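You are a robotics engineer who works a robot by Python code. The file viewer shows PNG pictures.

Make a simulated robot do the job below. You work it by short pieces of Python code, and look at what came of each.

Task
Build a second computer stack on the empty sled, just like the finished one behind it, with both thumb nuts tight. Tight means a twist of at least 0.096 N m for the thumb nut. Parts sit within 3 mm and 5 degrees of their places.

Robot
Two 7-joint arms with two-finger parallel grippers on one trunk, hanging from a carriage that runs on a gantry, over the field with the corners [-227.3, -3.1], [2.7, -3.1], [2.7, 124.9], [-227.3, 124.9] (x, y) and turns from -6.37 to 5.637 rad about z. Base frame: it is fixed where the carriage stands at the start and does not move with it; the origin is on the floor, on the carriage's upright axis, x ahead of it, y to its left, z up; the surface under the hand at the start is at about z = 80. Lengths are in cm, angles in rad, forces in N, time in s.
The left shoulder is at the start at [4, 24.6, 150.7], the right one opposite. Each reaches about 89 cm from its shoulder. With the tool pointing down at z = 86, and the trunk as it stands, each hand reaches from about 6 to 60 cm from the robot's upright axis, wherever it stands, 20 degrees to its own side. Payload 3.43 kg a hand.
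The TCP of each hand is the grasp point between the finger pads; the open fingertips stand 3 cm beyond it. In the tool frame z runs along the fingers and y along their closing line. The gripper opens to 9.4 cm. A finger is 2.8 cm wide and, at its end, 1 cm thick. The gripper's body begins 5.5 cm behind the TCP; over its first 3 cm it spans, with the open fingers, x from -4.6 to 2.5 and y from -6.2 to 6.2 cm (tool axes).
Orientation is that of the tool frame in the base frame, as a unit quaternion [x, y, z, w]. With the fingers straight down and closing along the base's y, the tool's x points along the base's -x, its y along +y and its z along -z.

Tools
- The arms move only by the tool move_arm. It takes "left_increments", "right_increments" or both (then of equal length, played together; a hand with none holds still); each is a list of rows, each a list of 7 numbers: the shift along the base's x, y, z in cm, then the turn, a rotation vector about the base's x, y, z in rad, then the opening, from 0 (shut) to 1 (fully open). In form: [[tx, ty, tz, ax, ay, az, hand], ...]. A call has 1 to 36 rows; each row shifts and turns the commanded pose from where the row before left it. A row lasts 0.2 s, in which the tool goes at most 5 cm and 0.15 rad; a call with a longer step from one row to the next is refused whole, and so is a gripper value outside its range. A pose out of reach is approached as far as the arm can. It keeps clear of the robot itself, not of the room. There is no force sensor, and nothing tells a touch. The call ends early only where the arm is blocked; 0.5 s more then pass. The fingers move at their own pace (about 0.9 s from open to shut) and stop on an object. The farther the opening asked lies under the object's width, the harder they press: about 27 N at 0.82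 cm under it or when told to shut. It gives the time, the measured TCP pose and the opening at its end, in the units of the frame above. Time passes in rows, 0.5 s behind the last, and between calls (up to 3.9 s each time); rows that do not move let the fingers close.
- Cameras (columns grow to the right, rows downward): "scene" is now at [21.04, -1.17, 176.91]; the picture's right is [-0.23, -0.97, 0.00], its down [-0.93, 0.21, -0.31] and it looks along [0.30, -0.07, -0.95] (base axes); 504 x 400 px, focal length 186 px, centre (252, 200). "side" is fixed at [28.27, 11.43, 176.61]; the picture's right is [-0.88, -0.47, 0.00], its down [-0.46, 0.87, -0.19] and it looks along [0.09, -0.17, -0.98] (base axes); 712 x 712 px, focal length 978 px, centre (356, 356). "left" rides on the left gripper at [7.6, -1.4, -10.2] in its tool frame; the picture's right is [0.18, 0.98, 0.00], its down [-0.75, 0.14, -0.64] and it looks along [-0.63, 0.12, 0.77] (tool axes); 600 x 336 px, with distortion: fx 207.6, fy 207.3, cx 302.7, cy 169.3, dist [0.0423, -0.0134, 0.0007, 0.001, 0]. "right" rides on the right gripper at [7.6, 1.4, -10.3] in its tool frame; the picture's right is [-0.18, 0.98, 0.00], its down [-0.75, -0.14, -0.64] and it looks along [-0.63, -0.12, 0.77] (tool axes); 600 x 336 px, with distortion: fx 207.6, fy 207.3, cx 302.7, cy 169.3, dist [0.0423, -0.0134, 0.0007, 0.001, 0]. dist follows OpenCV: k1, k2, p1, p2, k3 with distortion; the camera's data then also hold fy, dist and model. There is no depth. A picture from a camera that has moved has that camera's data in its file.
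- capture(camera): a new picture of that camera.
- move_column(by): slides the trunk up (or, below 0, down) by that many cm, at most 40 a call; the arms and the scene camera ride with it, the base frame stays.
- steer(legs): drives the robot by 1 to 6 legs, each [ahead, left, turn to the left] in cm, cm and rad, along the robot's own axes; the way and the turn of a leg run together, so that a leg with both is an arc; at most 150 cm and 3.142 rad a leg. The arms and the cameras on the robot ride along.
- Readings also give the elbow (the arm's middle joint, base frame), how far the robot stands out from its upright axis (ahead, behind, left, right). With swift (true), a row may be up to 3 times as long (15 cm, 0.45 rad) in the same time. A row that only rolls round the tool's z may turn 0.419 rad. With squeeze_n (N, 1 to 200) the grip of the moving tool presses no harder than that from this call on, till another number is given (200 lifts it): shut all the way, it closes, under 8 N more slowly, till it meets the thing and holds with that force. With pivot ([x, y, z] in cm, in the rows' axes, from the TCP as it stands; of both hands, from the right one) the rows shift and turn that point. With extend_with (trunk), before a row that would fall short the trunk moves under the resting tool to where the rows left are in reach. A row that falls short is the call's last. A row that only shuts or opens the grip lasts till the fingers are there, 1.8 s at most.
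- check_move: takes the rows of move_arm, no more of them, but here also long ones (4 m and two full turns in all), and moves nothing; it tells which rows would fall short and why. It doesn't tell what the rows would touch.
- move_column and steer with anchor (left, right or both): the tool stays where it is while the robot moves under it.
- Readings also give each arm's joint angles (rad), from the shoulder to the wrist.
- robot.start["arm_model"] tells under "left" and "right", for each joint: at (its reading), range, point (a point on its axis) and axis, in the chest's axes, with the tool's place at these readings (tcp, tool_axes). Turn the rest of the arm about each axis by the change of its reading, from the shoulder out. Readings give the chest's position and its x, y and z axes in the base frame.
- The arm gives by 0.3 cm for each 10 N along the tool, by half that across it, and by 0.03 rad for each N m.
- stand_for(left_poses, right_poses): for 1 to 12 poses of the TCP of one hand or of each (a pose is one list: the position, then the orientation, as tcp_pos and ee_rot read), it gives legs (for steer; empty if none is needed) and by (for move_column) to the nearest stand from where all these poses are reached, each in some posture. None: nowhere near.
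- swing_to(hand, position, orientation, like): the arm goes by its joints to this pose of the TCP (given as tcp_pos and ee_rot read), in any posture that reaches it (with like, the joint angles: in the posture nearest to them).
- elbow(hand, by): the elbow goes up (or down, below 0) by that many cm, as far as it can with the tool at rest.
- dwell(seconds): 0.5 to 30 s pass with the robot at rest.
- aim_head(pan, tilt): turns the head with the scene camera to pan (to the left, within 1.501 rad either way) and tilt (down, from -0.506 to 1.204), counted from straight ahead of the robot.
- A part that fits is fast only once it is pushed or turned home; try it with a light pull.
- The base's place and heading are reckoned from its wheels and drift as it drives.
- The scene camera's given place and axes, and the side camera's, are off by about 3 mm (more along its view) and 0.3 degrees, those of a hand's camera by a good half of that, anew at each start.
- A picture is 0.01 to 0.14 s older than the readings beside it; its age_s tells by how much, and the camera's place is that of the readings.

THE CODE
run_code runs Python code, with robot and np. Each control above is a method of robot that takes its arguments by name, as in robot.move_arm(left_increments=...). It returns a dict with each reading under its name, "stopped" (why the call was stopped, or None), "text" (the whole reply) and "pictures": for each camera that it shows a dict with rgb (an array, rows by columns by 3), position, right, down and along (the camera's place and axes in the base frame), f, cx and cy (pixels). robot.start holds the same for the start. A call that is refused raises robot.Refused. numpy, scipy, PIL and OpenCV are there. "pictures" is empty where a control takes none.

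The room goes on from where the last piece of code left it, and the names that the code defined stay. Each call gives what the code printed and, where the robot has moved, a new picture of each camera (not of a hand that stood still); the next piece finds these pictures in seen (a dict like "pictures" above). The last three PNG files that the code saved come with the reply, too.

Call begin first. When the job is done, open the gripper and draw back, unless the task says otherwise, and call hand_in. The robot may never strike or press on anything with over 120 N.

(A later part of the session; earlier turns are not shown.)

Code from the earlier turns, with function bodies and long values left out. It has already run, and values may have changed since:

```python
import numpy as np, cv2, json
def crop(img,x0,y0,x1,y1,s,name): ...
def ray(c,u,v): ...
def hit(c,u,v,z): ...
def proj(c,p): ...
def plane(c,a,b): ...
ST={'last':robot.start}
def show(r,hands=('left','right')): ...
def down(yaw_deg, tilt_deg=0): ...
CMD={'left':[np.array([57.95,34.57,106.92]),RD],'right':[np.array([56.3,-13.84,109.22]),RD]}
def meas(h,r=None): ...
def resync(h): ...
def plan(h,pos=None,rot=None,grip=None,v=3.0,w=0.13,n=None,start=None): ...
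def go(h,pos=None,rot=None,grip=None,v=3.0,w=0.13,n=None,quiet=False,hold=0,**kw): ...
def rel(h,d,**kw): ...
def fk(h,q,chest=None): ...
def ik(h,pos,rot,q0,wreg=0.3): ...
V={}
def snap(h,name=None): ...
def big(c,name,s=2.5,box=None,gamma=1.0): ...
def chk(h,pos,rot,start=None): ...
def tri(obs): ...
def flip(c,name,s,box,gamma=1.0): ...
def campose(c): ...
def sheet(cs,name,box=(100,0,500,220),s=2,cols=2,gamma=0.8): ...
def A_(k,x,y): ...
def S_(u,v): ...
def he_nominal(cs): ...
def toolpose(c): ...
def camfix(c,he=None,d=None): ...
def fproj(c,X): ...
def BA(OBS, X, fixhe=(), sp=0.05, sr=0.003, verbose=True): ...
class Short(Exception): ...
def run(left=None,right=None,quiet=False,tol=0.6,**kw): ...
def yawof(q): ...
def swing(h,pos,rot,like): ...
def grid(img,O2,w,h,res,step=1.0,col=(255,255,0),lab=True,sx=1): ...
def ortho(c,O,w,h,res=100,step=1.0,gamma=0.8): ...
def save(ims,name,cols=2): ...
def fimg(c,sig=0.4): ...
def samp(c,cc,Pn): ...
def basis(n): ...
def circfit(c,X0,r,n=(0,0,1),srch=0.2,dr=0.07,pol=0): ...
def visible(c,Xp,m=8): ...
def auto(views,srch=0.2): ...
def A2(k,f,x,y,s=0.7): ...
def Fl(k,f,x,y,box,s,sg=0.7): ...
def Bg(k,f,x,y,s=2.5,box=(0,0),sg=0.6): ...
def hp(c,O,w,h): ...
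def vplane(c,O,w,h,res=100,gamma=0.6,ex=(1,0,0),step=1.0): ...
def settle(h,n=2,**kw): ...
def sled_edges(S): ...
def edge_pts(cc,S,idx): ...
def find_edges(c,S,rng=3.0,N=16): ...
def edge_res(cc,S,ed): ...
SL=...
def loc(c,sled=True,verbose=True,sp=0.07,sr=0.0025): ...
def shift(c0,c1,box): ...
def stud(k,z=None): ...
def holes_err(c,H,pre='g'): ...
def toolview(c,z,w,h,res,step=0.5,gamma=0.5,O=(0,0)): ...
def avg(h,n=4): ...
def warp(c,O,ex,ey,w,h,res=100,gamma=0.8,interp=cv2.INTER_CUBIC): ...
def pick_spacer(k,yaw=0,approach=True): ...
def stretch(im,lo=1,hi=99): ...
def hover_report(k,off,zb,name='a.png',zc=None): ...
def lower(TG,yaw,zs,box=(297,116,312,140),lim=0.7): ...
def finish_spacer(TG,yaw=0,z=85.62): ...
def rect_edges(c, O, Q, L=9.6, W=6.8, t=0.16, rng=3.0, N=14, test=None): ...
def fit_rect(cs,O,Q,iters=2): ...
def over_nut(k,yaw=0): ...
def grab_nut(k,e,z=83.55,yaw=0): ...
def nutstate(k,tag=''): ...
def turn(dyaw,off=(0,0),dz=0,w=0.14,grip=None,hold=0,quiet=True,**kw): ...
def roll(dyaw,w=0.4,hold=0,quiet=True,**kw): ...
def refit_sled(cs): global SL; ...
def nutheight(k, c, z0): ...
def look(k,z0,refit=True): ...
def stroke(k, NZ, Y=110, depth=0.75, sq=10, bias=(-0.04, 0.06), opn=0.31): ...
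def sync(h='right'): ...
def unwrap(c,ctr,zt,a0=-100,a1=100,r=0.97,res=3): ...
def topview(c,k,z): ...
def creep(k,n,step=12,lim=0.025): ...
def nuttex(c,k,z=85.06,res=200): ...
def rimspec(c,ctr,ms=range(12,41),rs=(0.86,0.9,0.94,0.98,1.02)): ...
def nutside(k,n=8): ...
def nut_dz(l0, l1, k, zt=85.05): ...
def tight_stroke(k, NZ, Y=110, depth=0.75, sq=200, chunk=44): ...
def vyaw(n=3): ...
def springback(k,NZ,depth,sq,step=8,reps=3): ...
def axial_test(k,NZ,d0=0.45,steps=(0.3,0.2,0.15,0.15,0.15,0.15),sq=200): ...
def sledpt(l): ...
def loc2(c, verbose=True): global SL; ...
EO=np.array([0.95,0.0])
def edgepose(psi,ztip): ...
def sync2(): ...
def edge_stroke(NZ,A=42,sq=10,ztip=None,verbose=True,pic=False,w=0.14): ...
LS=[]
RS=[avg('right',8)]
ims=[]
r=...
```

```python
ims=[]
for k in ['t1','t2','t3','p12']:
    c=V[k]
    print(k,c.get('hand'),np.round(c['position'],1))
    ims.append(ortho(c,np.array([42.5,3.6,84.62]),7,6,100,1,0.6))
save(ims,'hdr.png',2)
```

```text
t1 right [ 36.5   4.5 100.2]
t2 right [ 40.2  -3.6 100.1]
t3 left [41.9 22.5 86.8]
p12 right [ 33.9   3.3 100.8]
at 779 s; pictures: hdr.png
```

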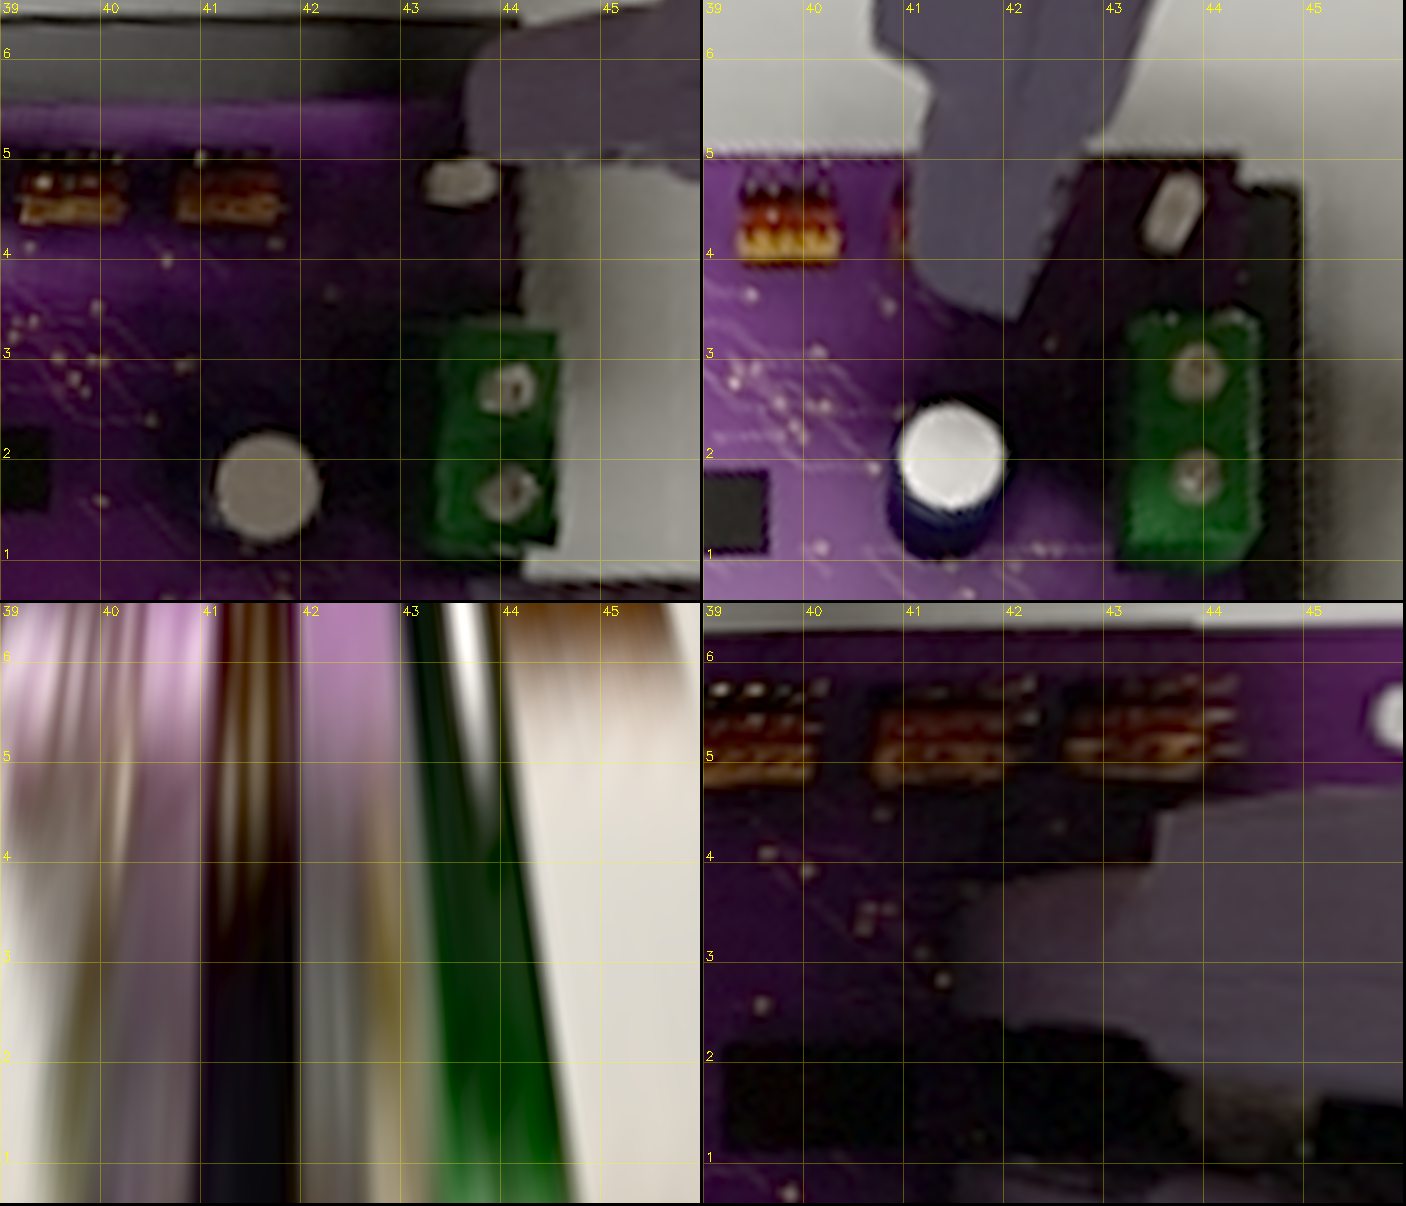

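```python
def sy():
    resync('right');c=avg('right',3);tp,tq=loc2(c,False);CMD['right']=[tp.copy(),tq];return c
sy(); p,q=edgepose(42,84.9); go('right',p,q,n=1,quiet=True)
turn(-76,EO,w=0.12)
c=sy(); p,q=edgepose(-34,84.78); print((p-CMD['right'][0]).round(2)); go('right',p,q,n=1,quiet=True,hold=1)
c=avg('right',4); tp,tq=loc2(c); l=avg('left',4)
print('tip',tp[2]-2.97)
save([ortho(c,stud(4,84.7),8,8,100,1,0.5), vplane(l,stud(4,84.7),6,5,140,step=.5)],'hdr.png',2)
```

```text
[ 0.01 -0.1  -0.03]
loc2 13 1 sled 39.82 2.24 0.14 vs cmd [ 0.01 -0.06  0.11] res 0.14
tip 84.88798547840648
at 783 s; pictures: scene, right, side, hdr.png
```

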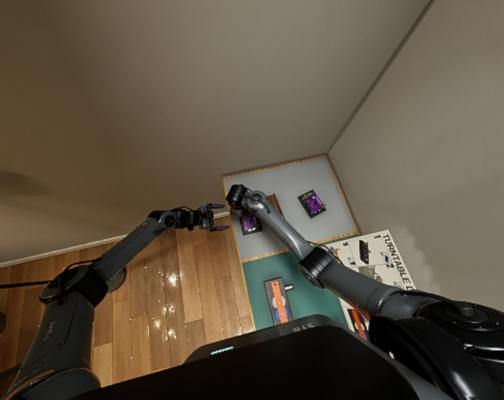

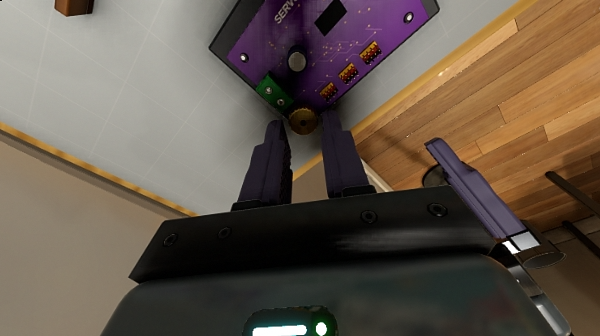

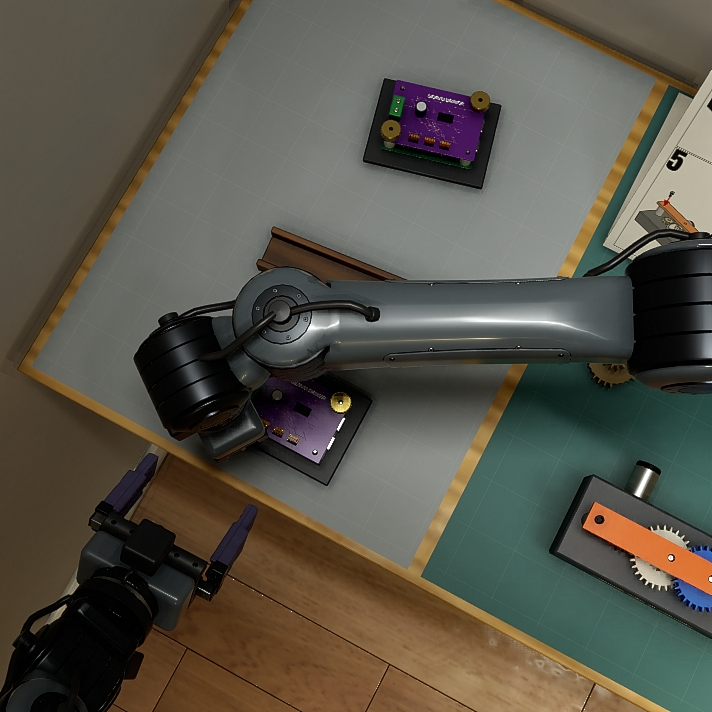

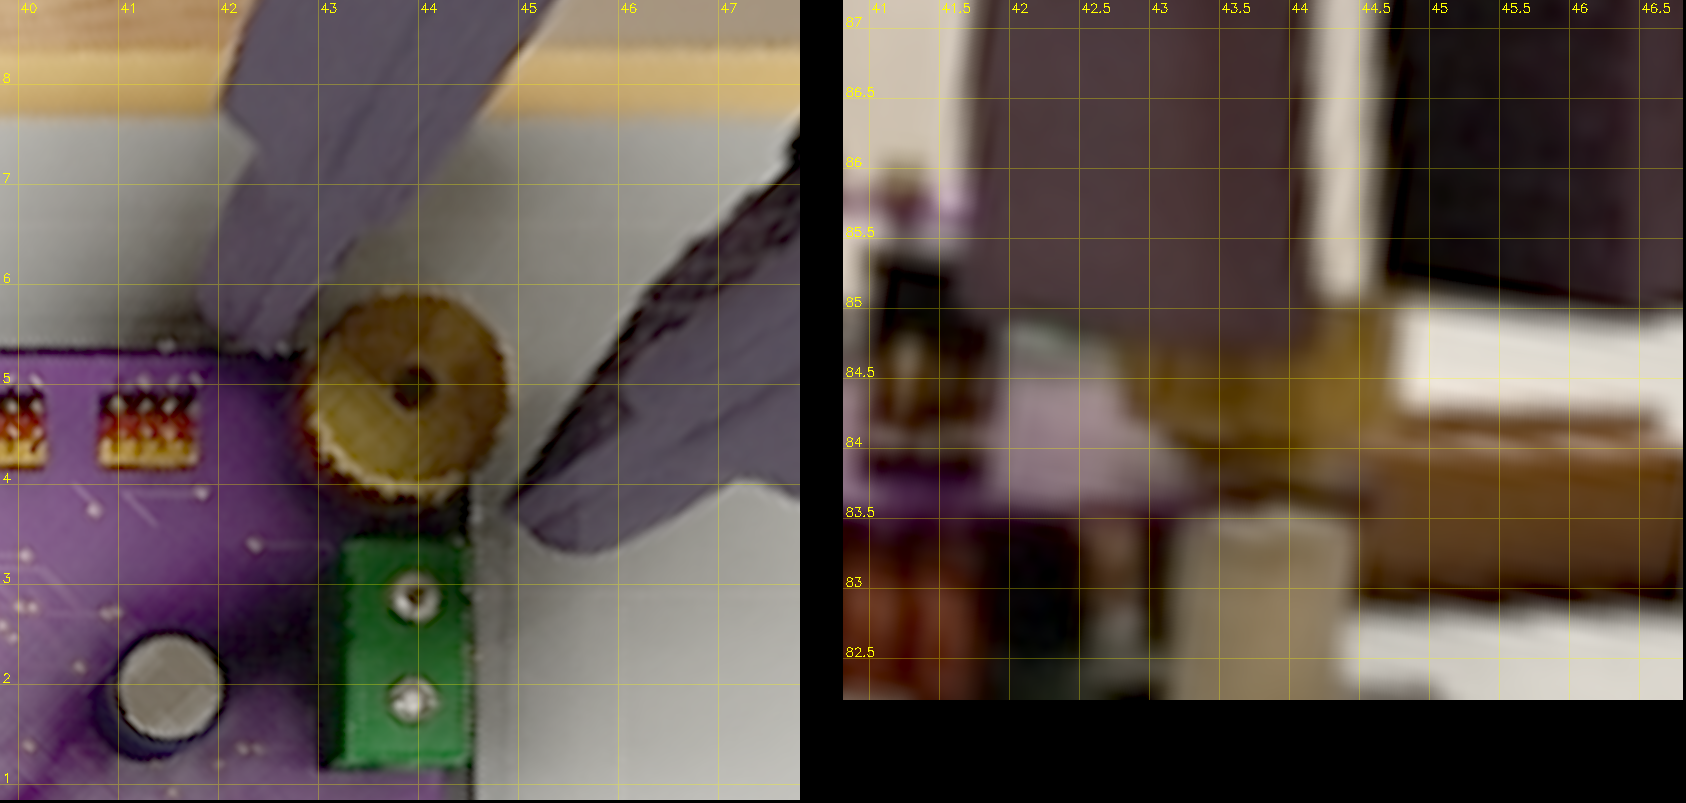

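```python
sy(); p,q=edgepose(-34,84.66); print((p-CMD['right'][0]).round(2)); go('right',p,q,n=2,quiet=True,hold=1)
go('right',grip=0.0,n=1,squeeze_n=200,quiet=True)
ca=avg('right',4);tp0,_=loc(ca,verbose=False);z0=CMD['right'][0][2];print('start',tp0.round(3),'tip',round(tp0[2]-2.97,2),ST['last']['right_width'])
la=avg('left',4)
for d in (0.25,0.15,0.15,0.15,0.15):
    rel('right',[0,0,-d],v=0.08,quiet=True,hold=1,tol=1.5);c=avg('right',4);tp,_=loc(c,verbose=False,sp=0.3)
    dc=z0-CMD['right'][0][2];dm=tp0[2]-tp[2];print(' asked',round(dc,2),'moved',round(dm,3),'force N',round((dc-dm)*33,1),'read',ST['last']['right_tcp_pos'][2],ST['last']['right_width'])
    if dm>0.25: break
lb=avg('left',4)
dc=z0-CMD['right'][0][2]
rel('right',[0,0,max(0,dc-dm-0.05)],v=0.1,quiet=True,tol=1.5)
go('right',grip=0.275,n=1,quiet=True,tol=1.5);c=sync2()
print('tip now',CMD['right'][0][2]-2.97)
save([vplane(x,stud(4,84.7),6,4,130,step=.5) for x in (la,lb)]+[ortho(c,stud(4,84.6),6,5,130,1,0.5)],'hdr.png',2)
```

```text
[-0.02  0.07 -0.27]
start [44.371  5.664 87.599] tip 84.63 1.85
 asked 0.25 moved 0.023 force N 7.5 read 87.63 1.85
 asked 0.4 moved 0.027 force N 12.3 read 87.63 1.85
 asked 0.55 moved 0.054 force N 16.4 read 87.62 1.85
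 asked 0.7 moved 0.161 force N 17.8 read 87.54 1.85
 asked 0.85 moved 0.282 force N 18.8 read 87.22 1.88
loc2 13 1 sled 39.81 2.2 0.03 vs cmd [ 0.05 -0.01  0.01] res 0.13
tip now 84.29179743721964
at 791 s; pictures: scene, right, side, hdr.png
```

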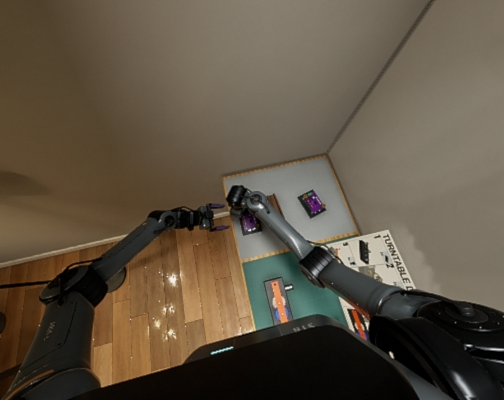

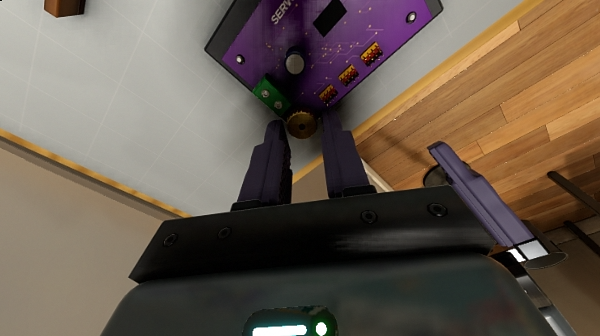

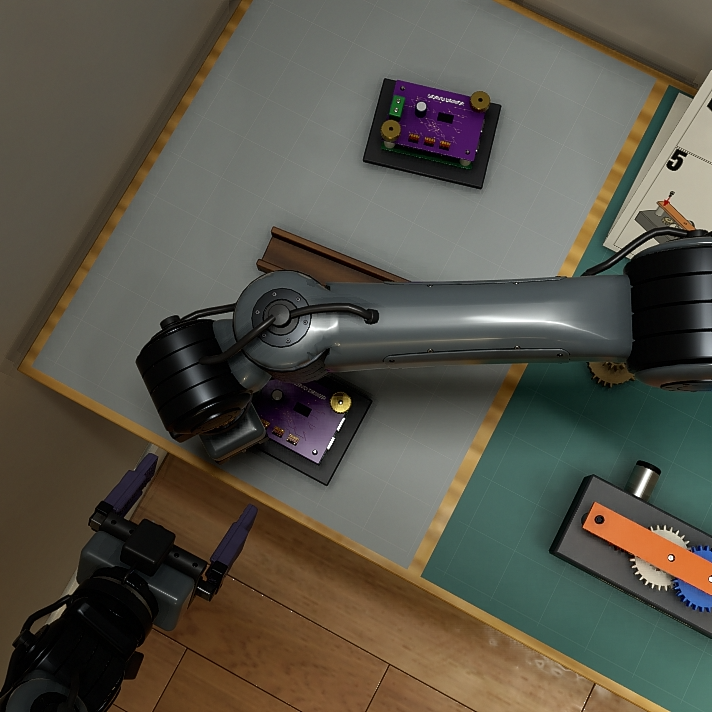

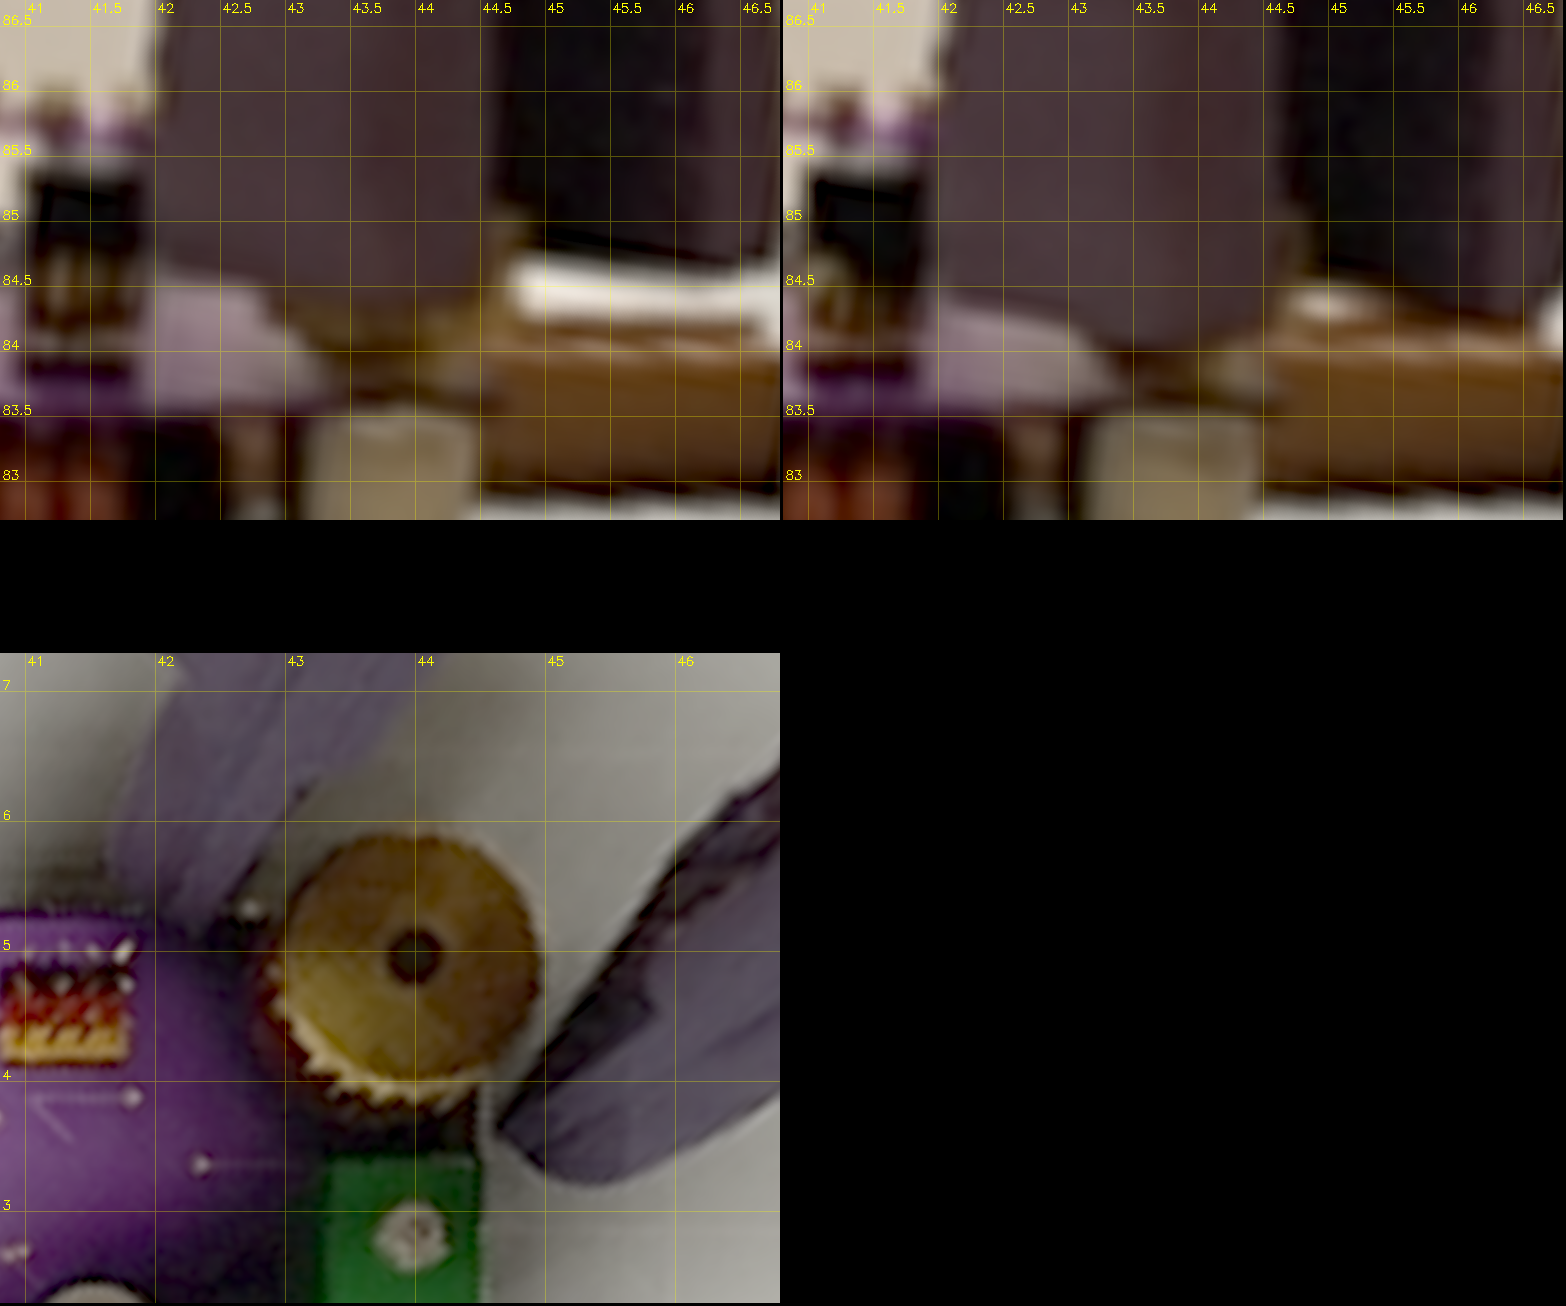

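```python
go('right',grip=0.245,n=1,quiet=True)
p,q=edgepose(-34,84.48); go('right',p,q,n=2,quiet=True)
RS2=[]
for i in range(4):
    sy(); p,q=edgepose(-30,84.48); d=p-CMD['right'][0]; assert np.linalg.norm(d)<0.4,d
    go('right',p,q,n=2,quiet=True)
    RS2.append(avg('right',5))
    go('right',grip=0.0,n=1,squeeze_n=200,quiet=True);w0=ST['last']['right_width']
    turn(-12,EO,w=0.04,hold=2);w1=ST['last']['right_width']
    c=avg('right',3);tp,tq=loc2(c,False)
    go('right',grip=0.245,n=1,quiet=True)
    turn(12,EO,w=0.08)
    print(d.round(2),w0,w1,'tip',round(tp[2]-2.97,2),'sled',round(SL['x'],2),round(SL['y'],2),round(np.degrees(SL['yaw']),2))
RS2.append(avg('right',5))
ims=[]
for r in RS2:
    Xf,uv,sc=circfit(r,stud(4,85.05),0.2,srch=0.35,pol=1)
    ims.append(ortho(r,Xf,2.8,2.8,140,1,0.6))
save(ims,'n4r.png',3)
```

```text
[-0.1  0.   0. ] 1.9 1.84 tip 84.5 sled 39.86 2.23 0.13
[-0.03  0.12 -0.  ] 1.9 1.86 tip 84.49 sled 39.83 2.24 0.45
[-0.02 -0.03  0.  ] 1.89 1.84 tip 84.45 sled 39.77 2.31 0.62
[-0.01  0.09  0.05] 1.9 1.84 tip 84.51 sled 39.82 2.31 0.71
at 813 s; pictures: scene, right, side, n4r.png
```

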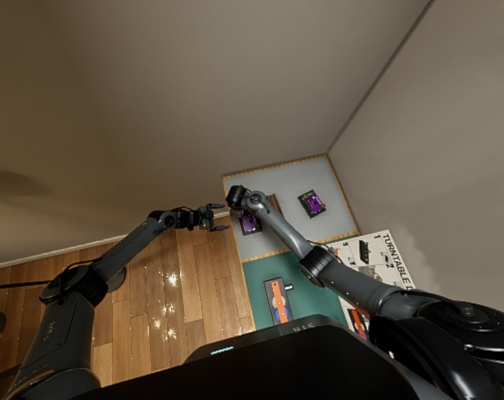

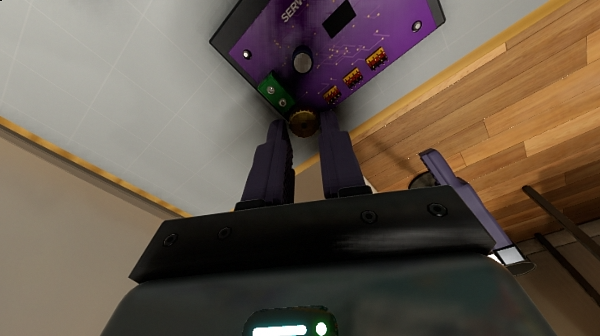

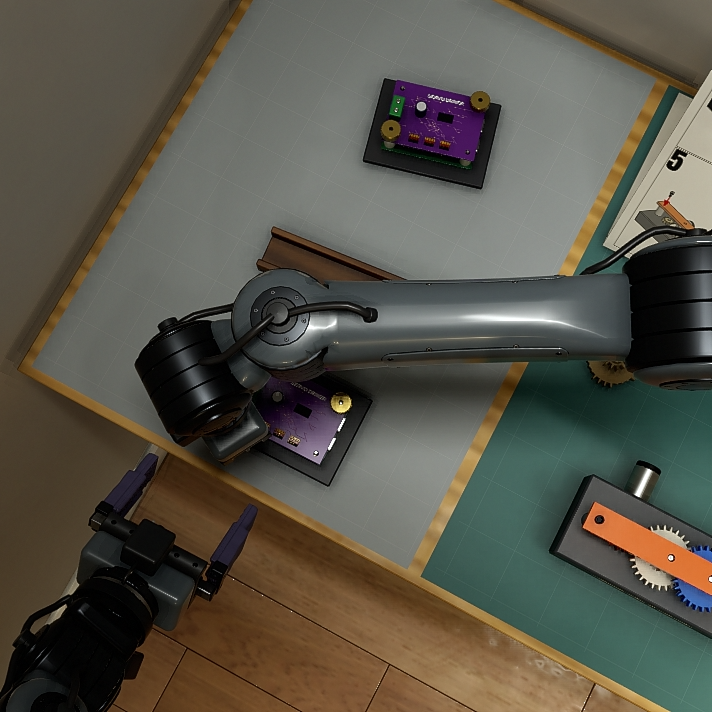

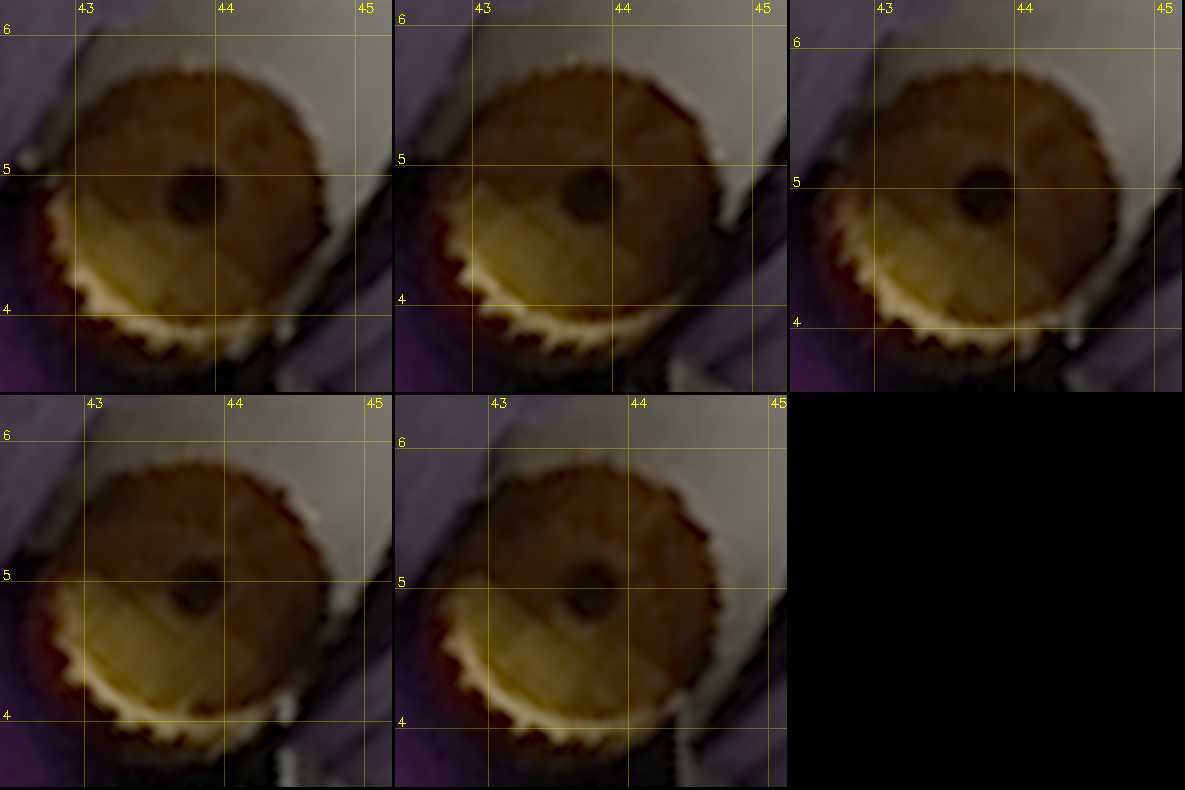

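```python
sy()
rel('right',[0,0,1.2],v=0.3,quiet=True)
rel('right',[0,0,4],v=1.5,quiet=True)
go('right',[33,-8,95],down(60),grip=0.31,quiet=True)
print(ST['last']['right_joints'] if 'right_joints' in ST['last'] else list(ST['last'].keys()))
s=snap('side'); refit_sled([s]); print(SL)
l=avg('left',5); LS.append(l); print(nut_dz(LS[0],l,4,85.1))
save([ortho(s,np.array([40,2.2,83.7]),16,13,50,2), vplane(l,stud(4,83)+[-3.5,0,0],13,7,70,step=1)],'chk.png',2)
```

```text
['stopped', 'text', 'clock', 'left_tcp_pos', 'left_ee_rot', 'left_width', 'left_joint angles', 'left_elbow', 'right_tcp_pos', 'right_ee_rot', 'right_width', 'right_joint angles', 'right_elbow', "right joints allow a turn about the tool's z of", 'trunk travel left (down, up)', 'robot x, y, heading', 'stands out', 'chest position', 'chest axes', 'head pan, tilt', 'pictures']
sled 39.767 2.32 0.94 [64] 0.14
{'x': np.float64(39.76733596240816), 'y': np.float64(2.320209329532431), 'yaw': np.float64(0.01637888543510975), 'L': np.float64(12.733671280337866), 'W': np.float64(9.548301823893059), 'zt': np.float64(80.74294170598552), 'zb': np.float64(80.20616374052416)}
[85.281 84.887]
at 817 s; pictures: scene, right, side, chk.png
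```

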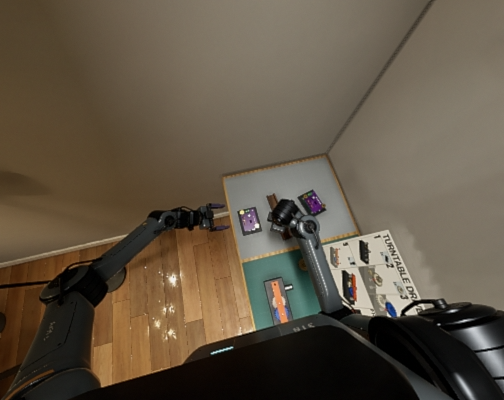

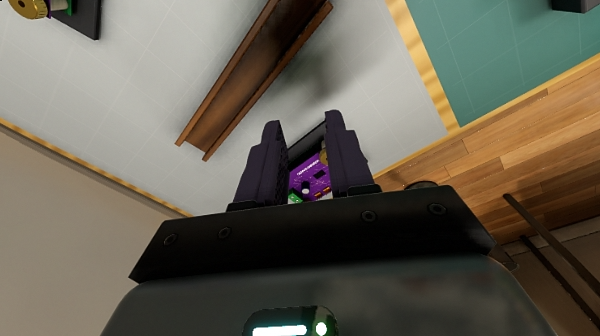

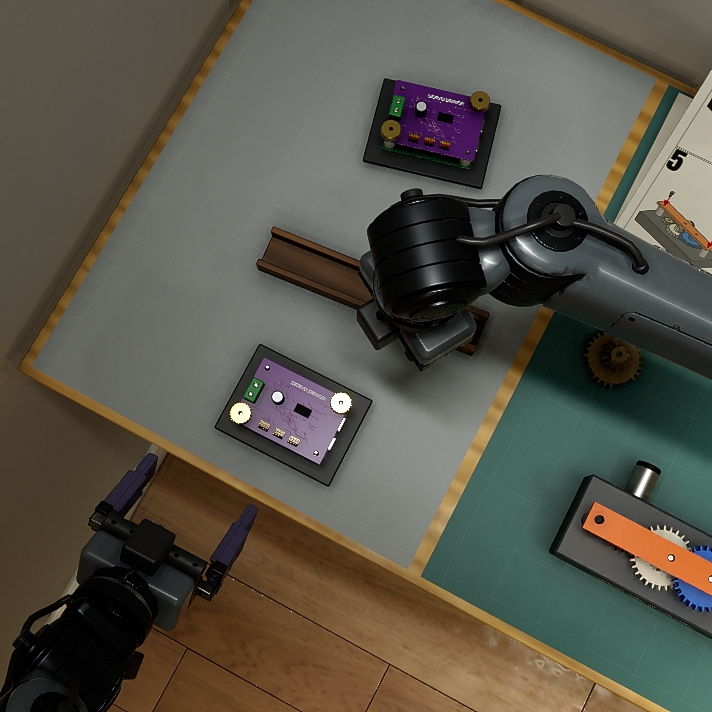

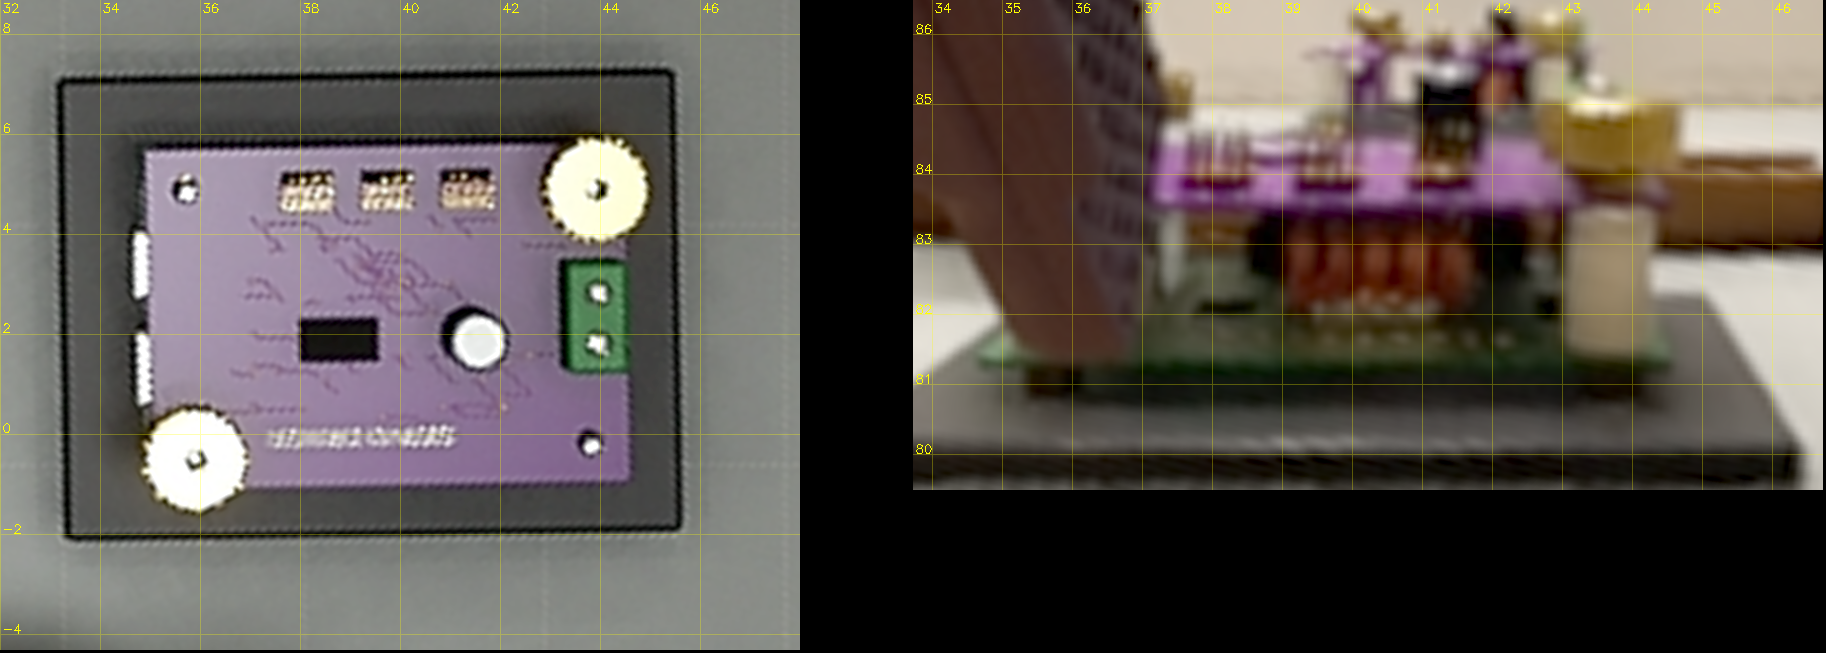

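```python
s2=stud(2)
go('right',[s2[0],s2[1],92],down(110),grip=0.31,quiet=True)
print(ST['last']['right_joint angles'],ST['last']["right joints allow a turn about the tool's z of"])
c=sync()
go('right',[s2[0],s2[1],85.06+0.4+2.97],down(110),v=1,quiet=True,hold=1)
c=sync(); print(CMD['right'][0].round(2), stud(2).round(2), nutheight(2,c,85.06))
save([ortho(c,stud(2,85.06),7,7,110,1,0.6)],'n2.png',1)
```

```text
[-0.066, -0.086, -0.232, 1.695, -0.923, -1.696, -0.768] [5.411, -1.047]
[35.83 -0.3  88.5 ] [35.81 -0.35 84.5 ] (np.float64(85.03685952926183), np.float64(0.012595859660760876), np.float32(0.25109547))
at 820 s; pictures: scene, right, side, n2.png
```

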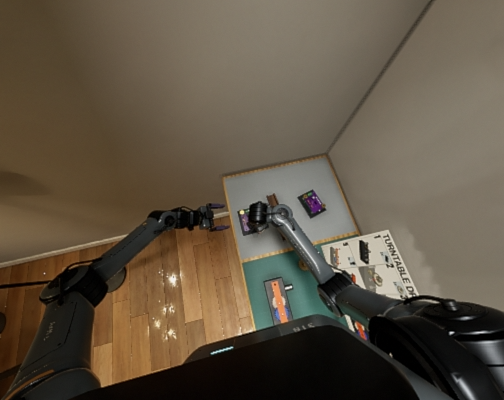

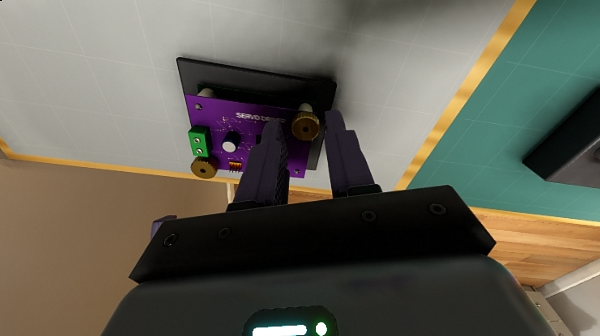

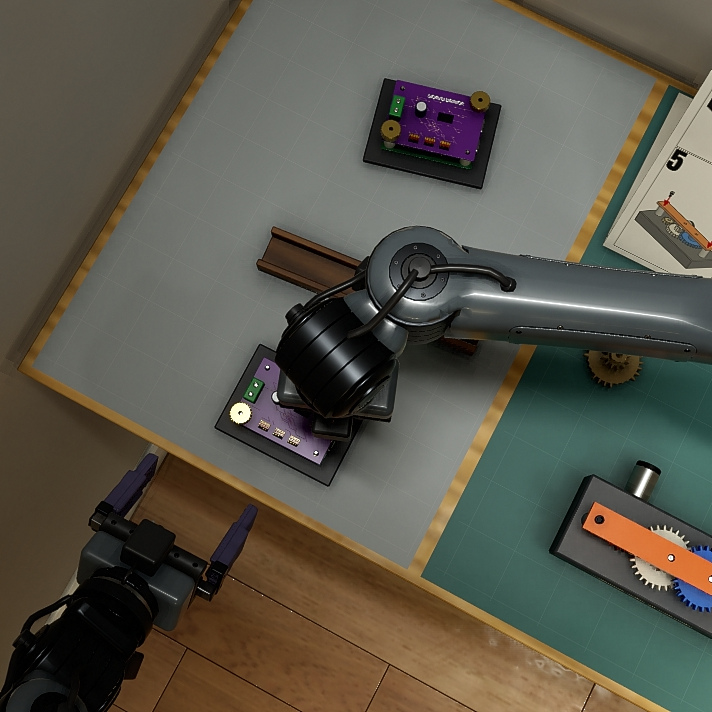

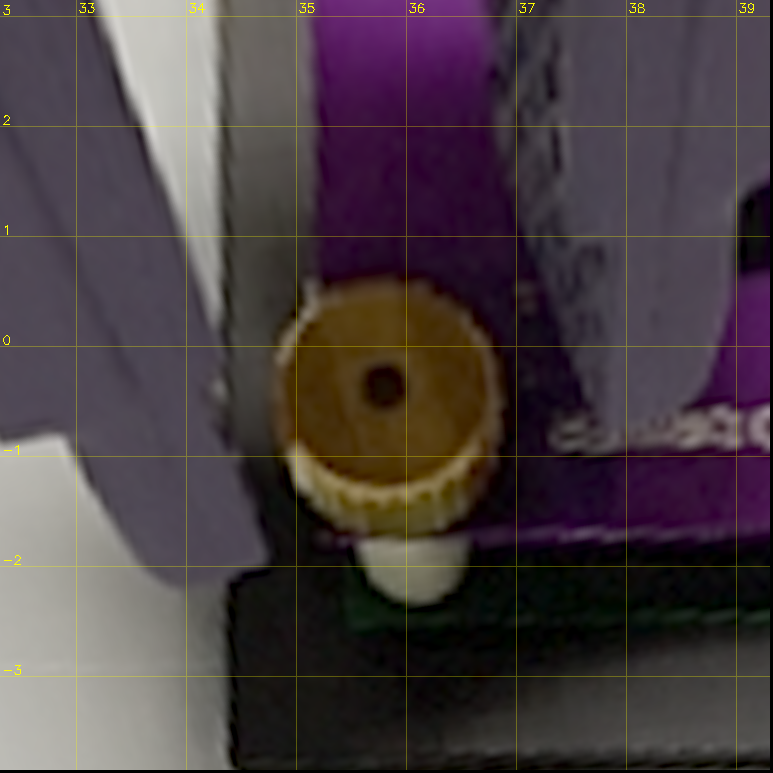

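```python
s2=stud(2)
go('right',[s2[0],s2[1],85.05-0.7+2.97],down(110),v=0.4,quiet=True)
c0=sync(); go('right',[s2[0],s2[1],85.05-0.7+2.97],down(110),n=1,quiet=True)
c0=avg('right',4); tp,tq=loc(c0,verbose=False); print('before',nutheight(2,c0,85.05),tp.round(2))
go('right',grip=0.0,n=1,squeeze_n=200,quiet=True); print(ST['last']['right_width'])
for i in range(3):
    turn(-30,w=0.07,hold=1); refit_sled([snap('side')]); print(ST['last']['right_width'])
go('right',grip=0.31,n=1,quiet=True)
turn(90,w=0.2)
c1=avg('right',4); tp,tq=loc(c1,verbose=False); print('after',nutheight(2,c1,85.05),tp.round(2))
save([ortho(x,stud(2,85.05),4,4,150,1,0.6) for x in (c0,c1)],'n2.png',2)
```

```text
before (np.float64(85.03117995176179), np.float64(0.008084792770824282), np.float32(0.25125384)) [35.75 -0.35 87.39]
1.87
sled 39.73 2.307 0.8 [46] 0.09
1.85
sled 39.731 2.305 0.78 [46] 0.09
1.85
sled 39.729 2.305 0.74 [49] 0.11
1.85
after (np.float64(85.03388103447546), np.float64(0.0019018150400109612), np.float32(0.26850444)) [35.83 -0.33 87.36]
at 831 s; pictures: scene, right, side, n2.png
```

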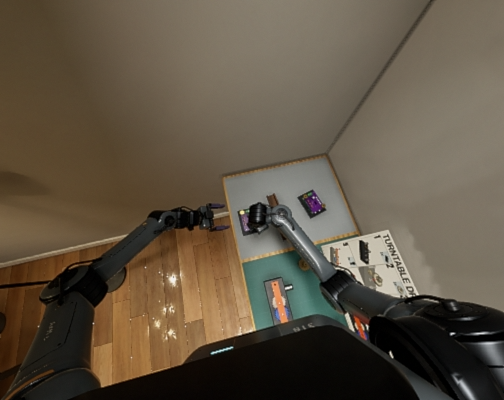

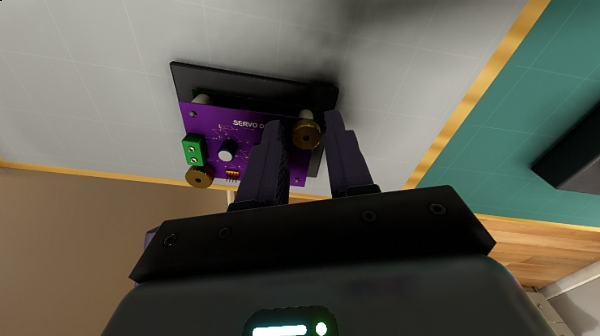

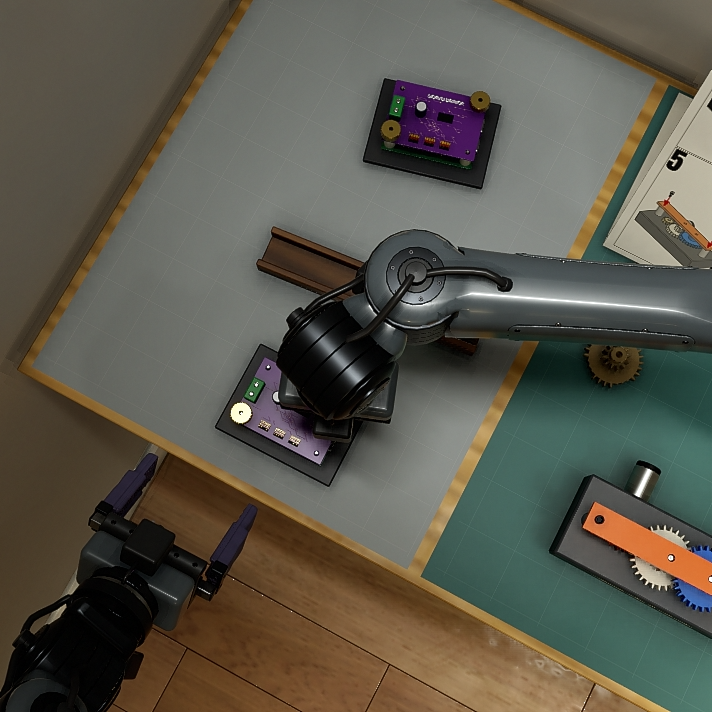

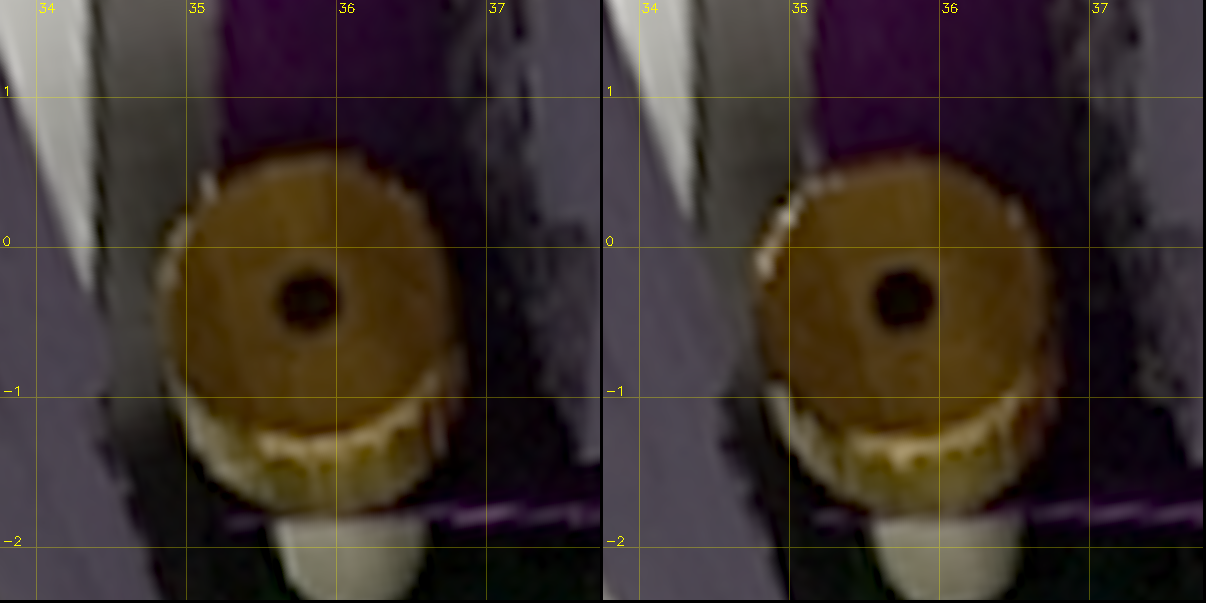

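```python
sync()
rel('right',[0,0,1.5],v=0.4,quiet=True)
rel('right',[0,0,7],v=2,quiet=True)
go('right',[28,-12,101],down(20),grip=1.0,quiet=True)
resync('left')
go('left',[39.8,17,86.5],down(271.5,50),v=1.5,quiet=True,hold=1)
l=avg('left',6); s=avg('side',4); refit_sled([snap('side')])
for k in ('m4','m5'): print(k,V[k].get('hand'),np.round(V[k]['position'],1))
save([vplane(l,np.array([39.8,4.9,83.0]),14,7,80,step=1)],'side_new.png',1)
save([ortho(s,np.array([SL['x'],SL['y'],83.7]),15,12,55,2), ortho(s,np.array([41,-30,83.7]),15,12,55,2)],'top.png',2)
save([V['m4']['rgb'],V['m5']['rgb']],'mod.png',2)
```

```text
clock: 836.0
left_tcp_pos: [43.46, 15.25, 86.49]
left_ee_rot: [0.633, 0.647, -0.298, 0.302]
left_width: 9.39
left_joint angles: [0.721, 0.581, -1.478, 1.199, -0.55, 0.333, 0.408]
left_elbow: [23.86, 47.65, 122.44]
right_tcp_pos: [30.86, -7.47, 99.03]
right_ee_rot: [-0.459, 0.888, 0.002, 0.004]
right_width: 9.4
right_joint angles: [-0.286, 0.089, -0.328, 2.142, -0.023, -1.836, -0.595]
right_elbow: [-2.85, -19.42, 111.17]
right hand out of reach, approached as far as the arm can: row 9 (row 9: the arm would meet the robot's body; short by 1.2 cm and 0.122 rad)
right joints allow a turn about the tool's z of: [0.0, -2.269]
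trunk travel left (down, up): [-68.0, 10.1]
robot x, y, heading: [0.02, 7.17, 0.001]
stands out: [49.7, 10.1, 48.0, 33.1]
chest position: [-0.07, 7.03, 144.71]
chest axes: [[1.0, 0.0002, -0.0001], [-0.0002, 1.0, 0.0], [0.0001, 0.0, 1.0]]
head pan, tilt: [-0.229, 1.255]
Traceback (most recent call last):
  File "code106", line 4, in <module>
    go('right',[28,-12,101],down(20),grip=1.0,quiet=True)
    ~~^^^^^^^^^^^^^^^^^^^^^^^^^^^^^^^^^^^^^^^^^^^^^^^^^^^
  File "code5", line 44, in go
    return run(**{h:rows},quiet=quiet,**kw)
  File "code16", line 12, in run
    print(r['text']);raise Short(k)
                     ^^^^^^^^^^^^^^
Short: right
at 836 s; pictures: scene, right, side
```

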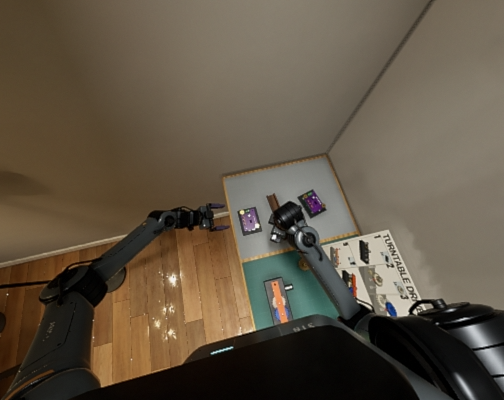

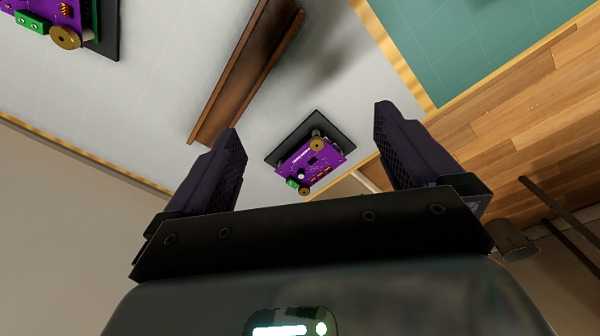

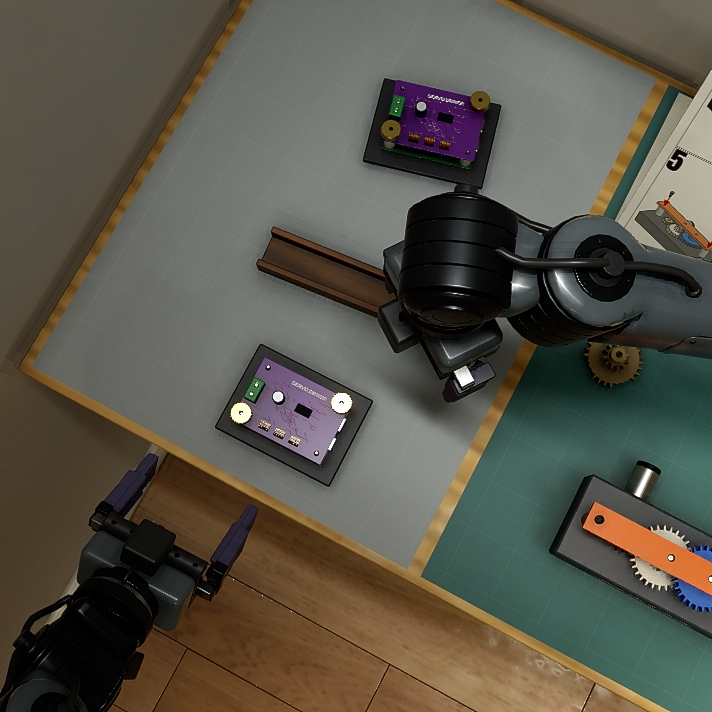

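```python
resync('right')
go('right',[35,-12,99],down(70),grip=1.0,v=1.5,quiet=True)
resync('left')
go('left',[39.8,17,86.5],down(271.5,50),v=1.5,quiet=True,hold=1)
l=avg('left',6); s=avg('side',4); refit_sled([snap('side')])
for k in ('m4','m5'): print(k,V[k].get('hand'),np.round(V[k]['position'],1))
save([vplane(l,np.array([39.8,4.9,83.0]),14,7,80,step=1)],'side_new.png',1)
save([ortho(s,np.array([SL['x'],SL['y'],83.7]),15,12,55,2), ortho(s,np.array([41,-30,83.7]),15,12,55,2)],'top.png',2)
save([V['m4']['rgb'],V['m5']['rgb']],'mod.png',2)
```

```text
sled 39.723 2.296 0.76 [64] 0.15
m4 right [39.2 -9.2 89.8]
m5 right [ 39.6 -12.2  90. ]
at 838 s; pictures: scene, right, left, side, side_new.png, top.png, mod.png
```

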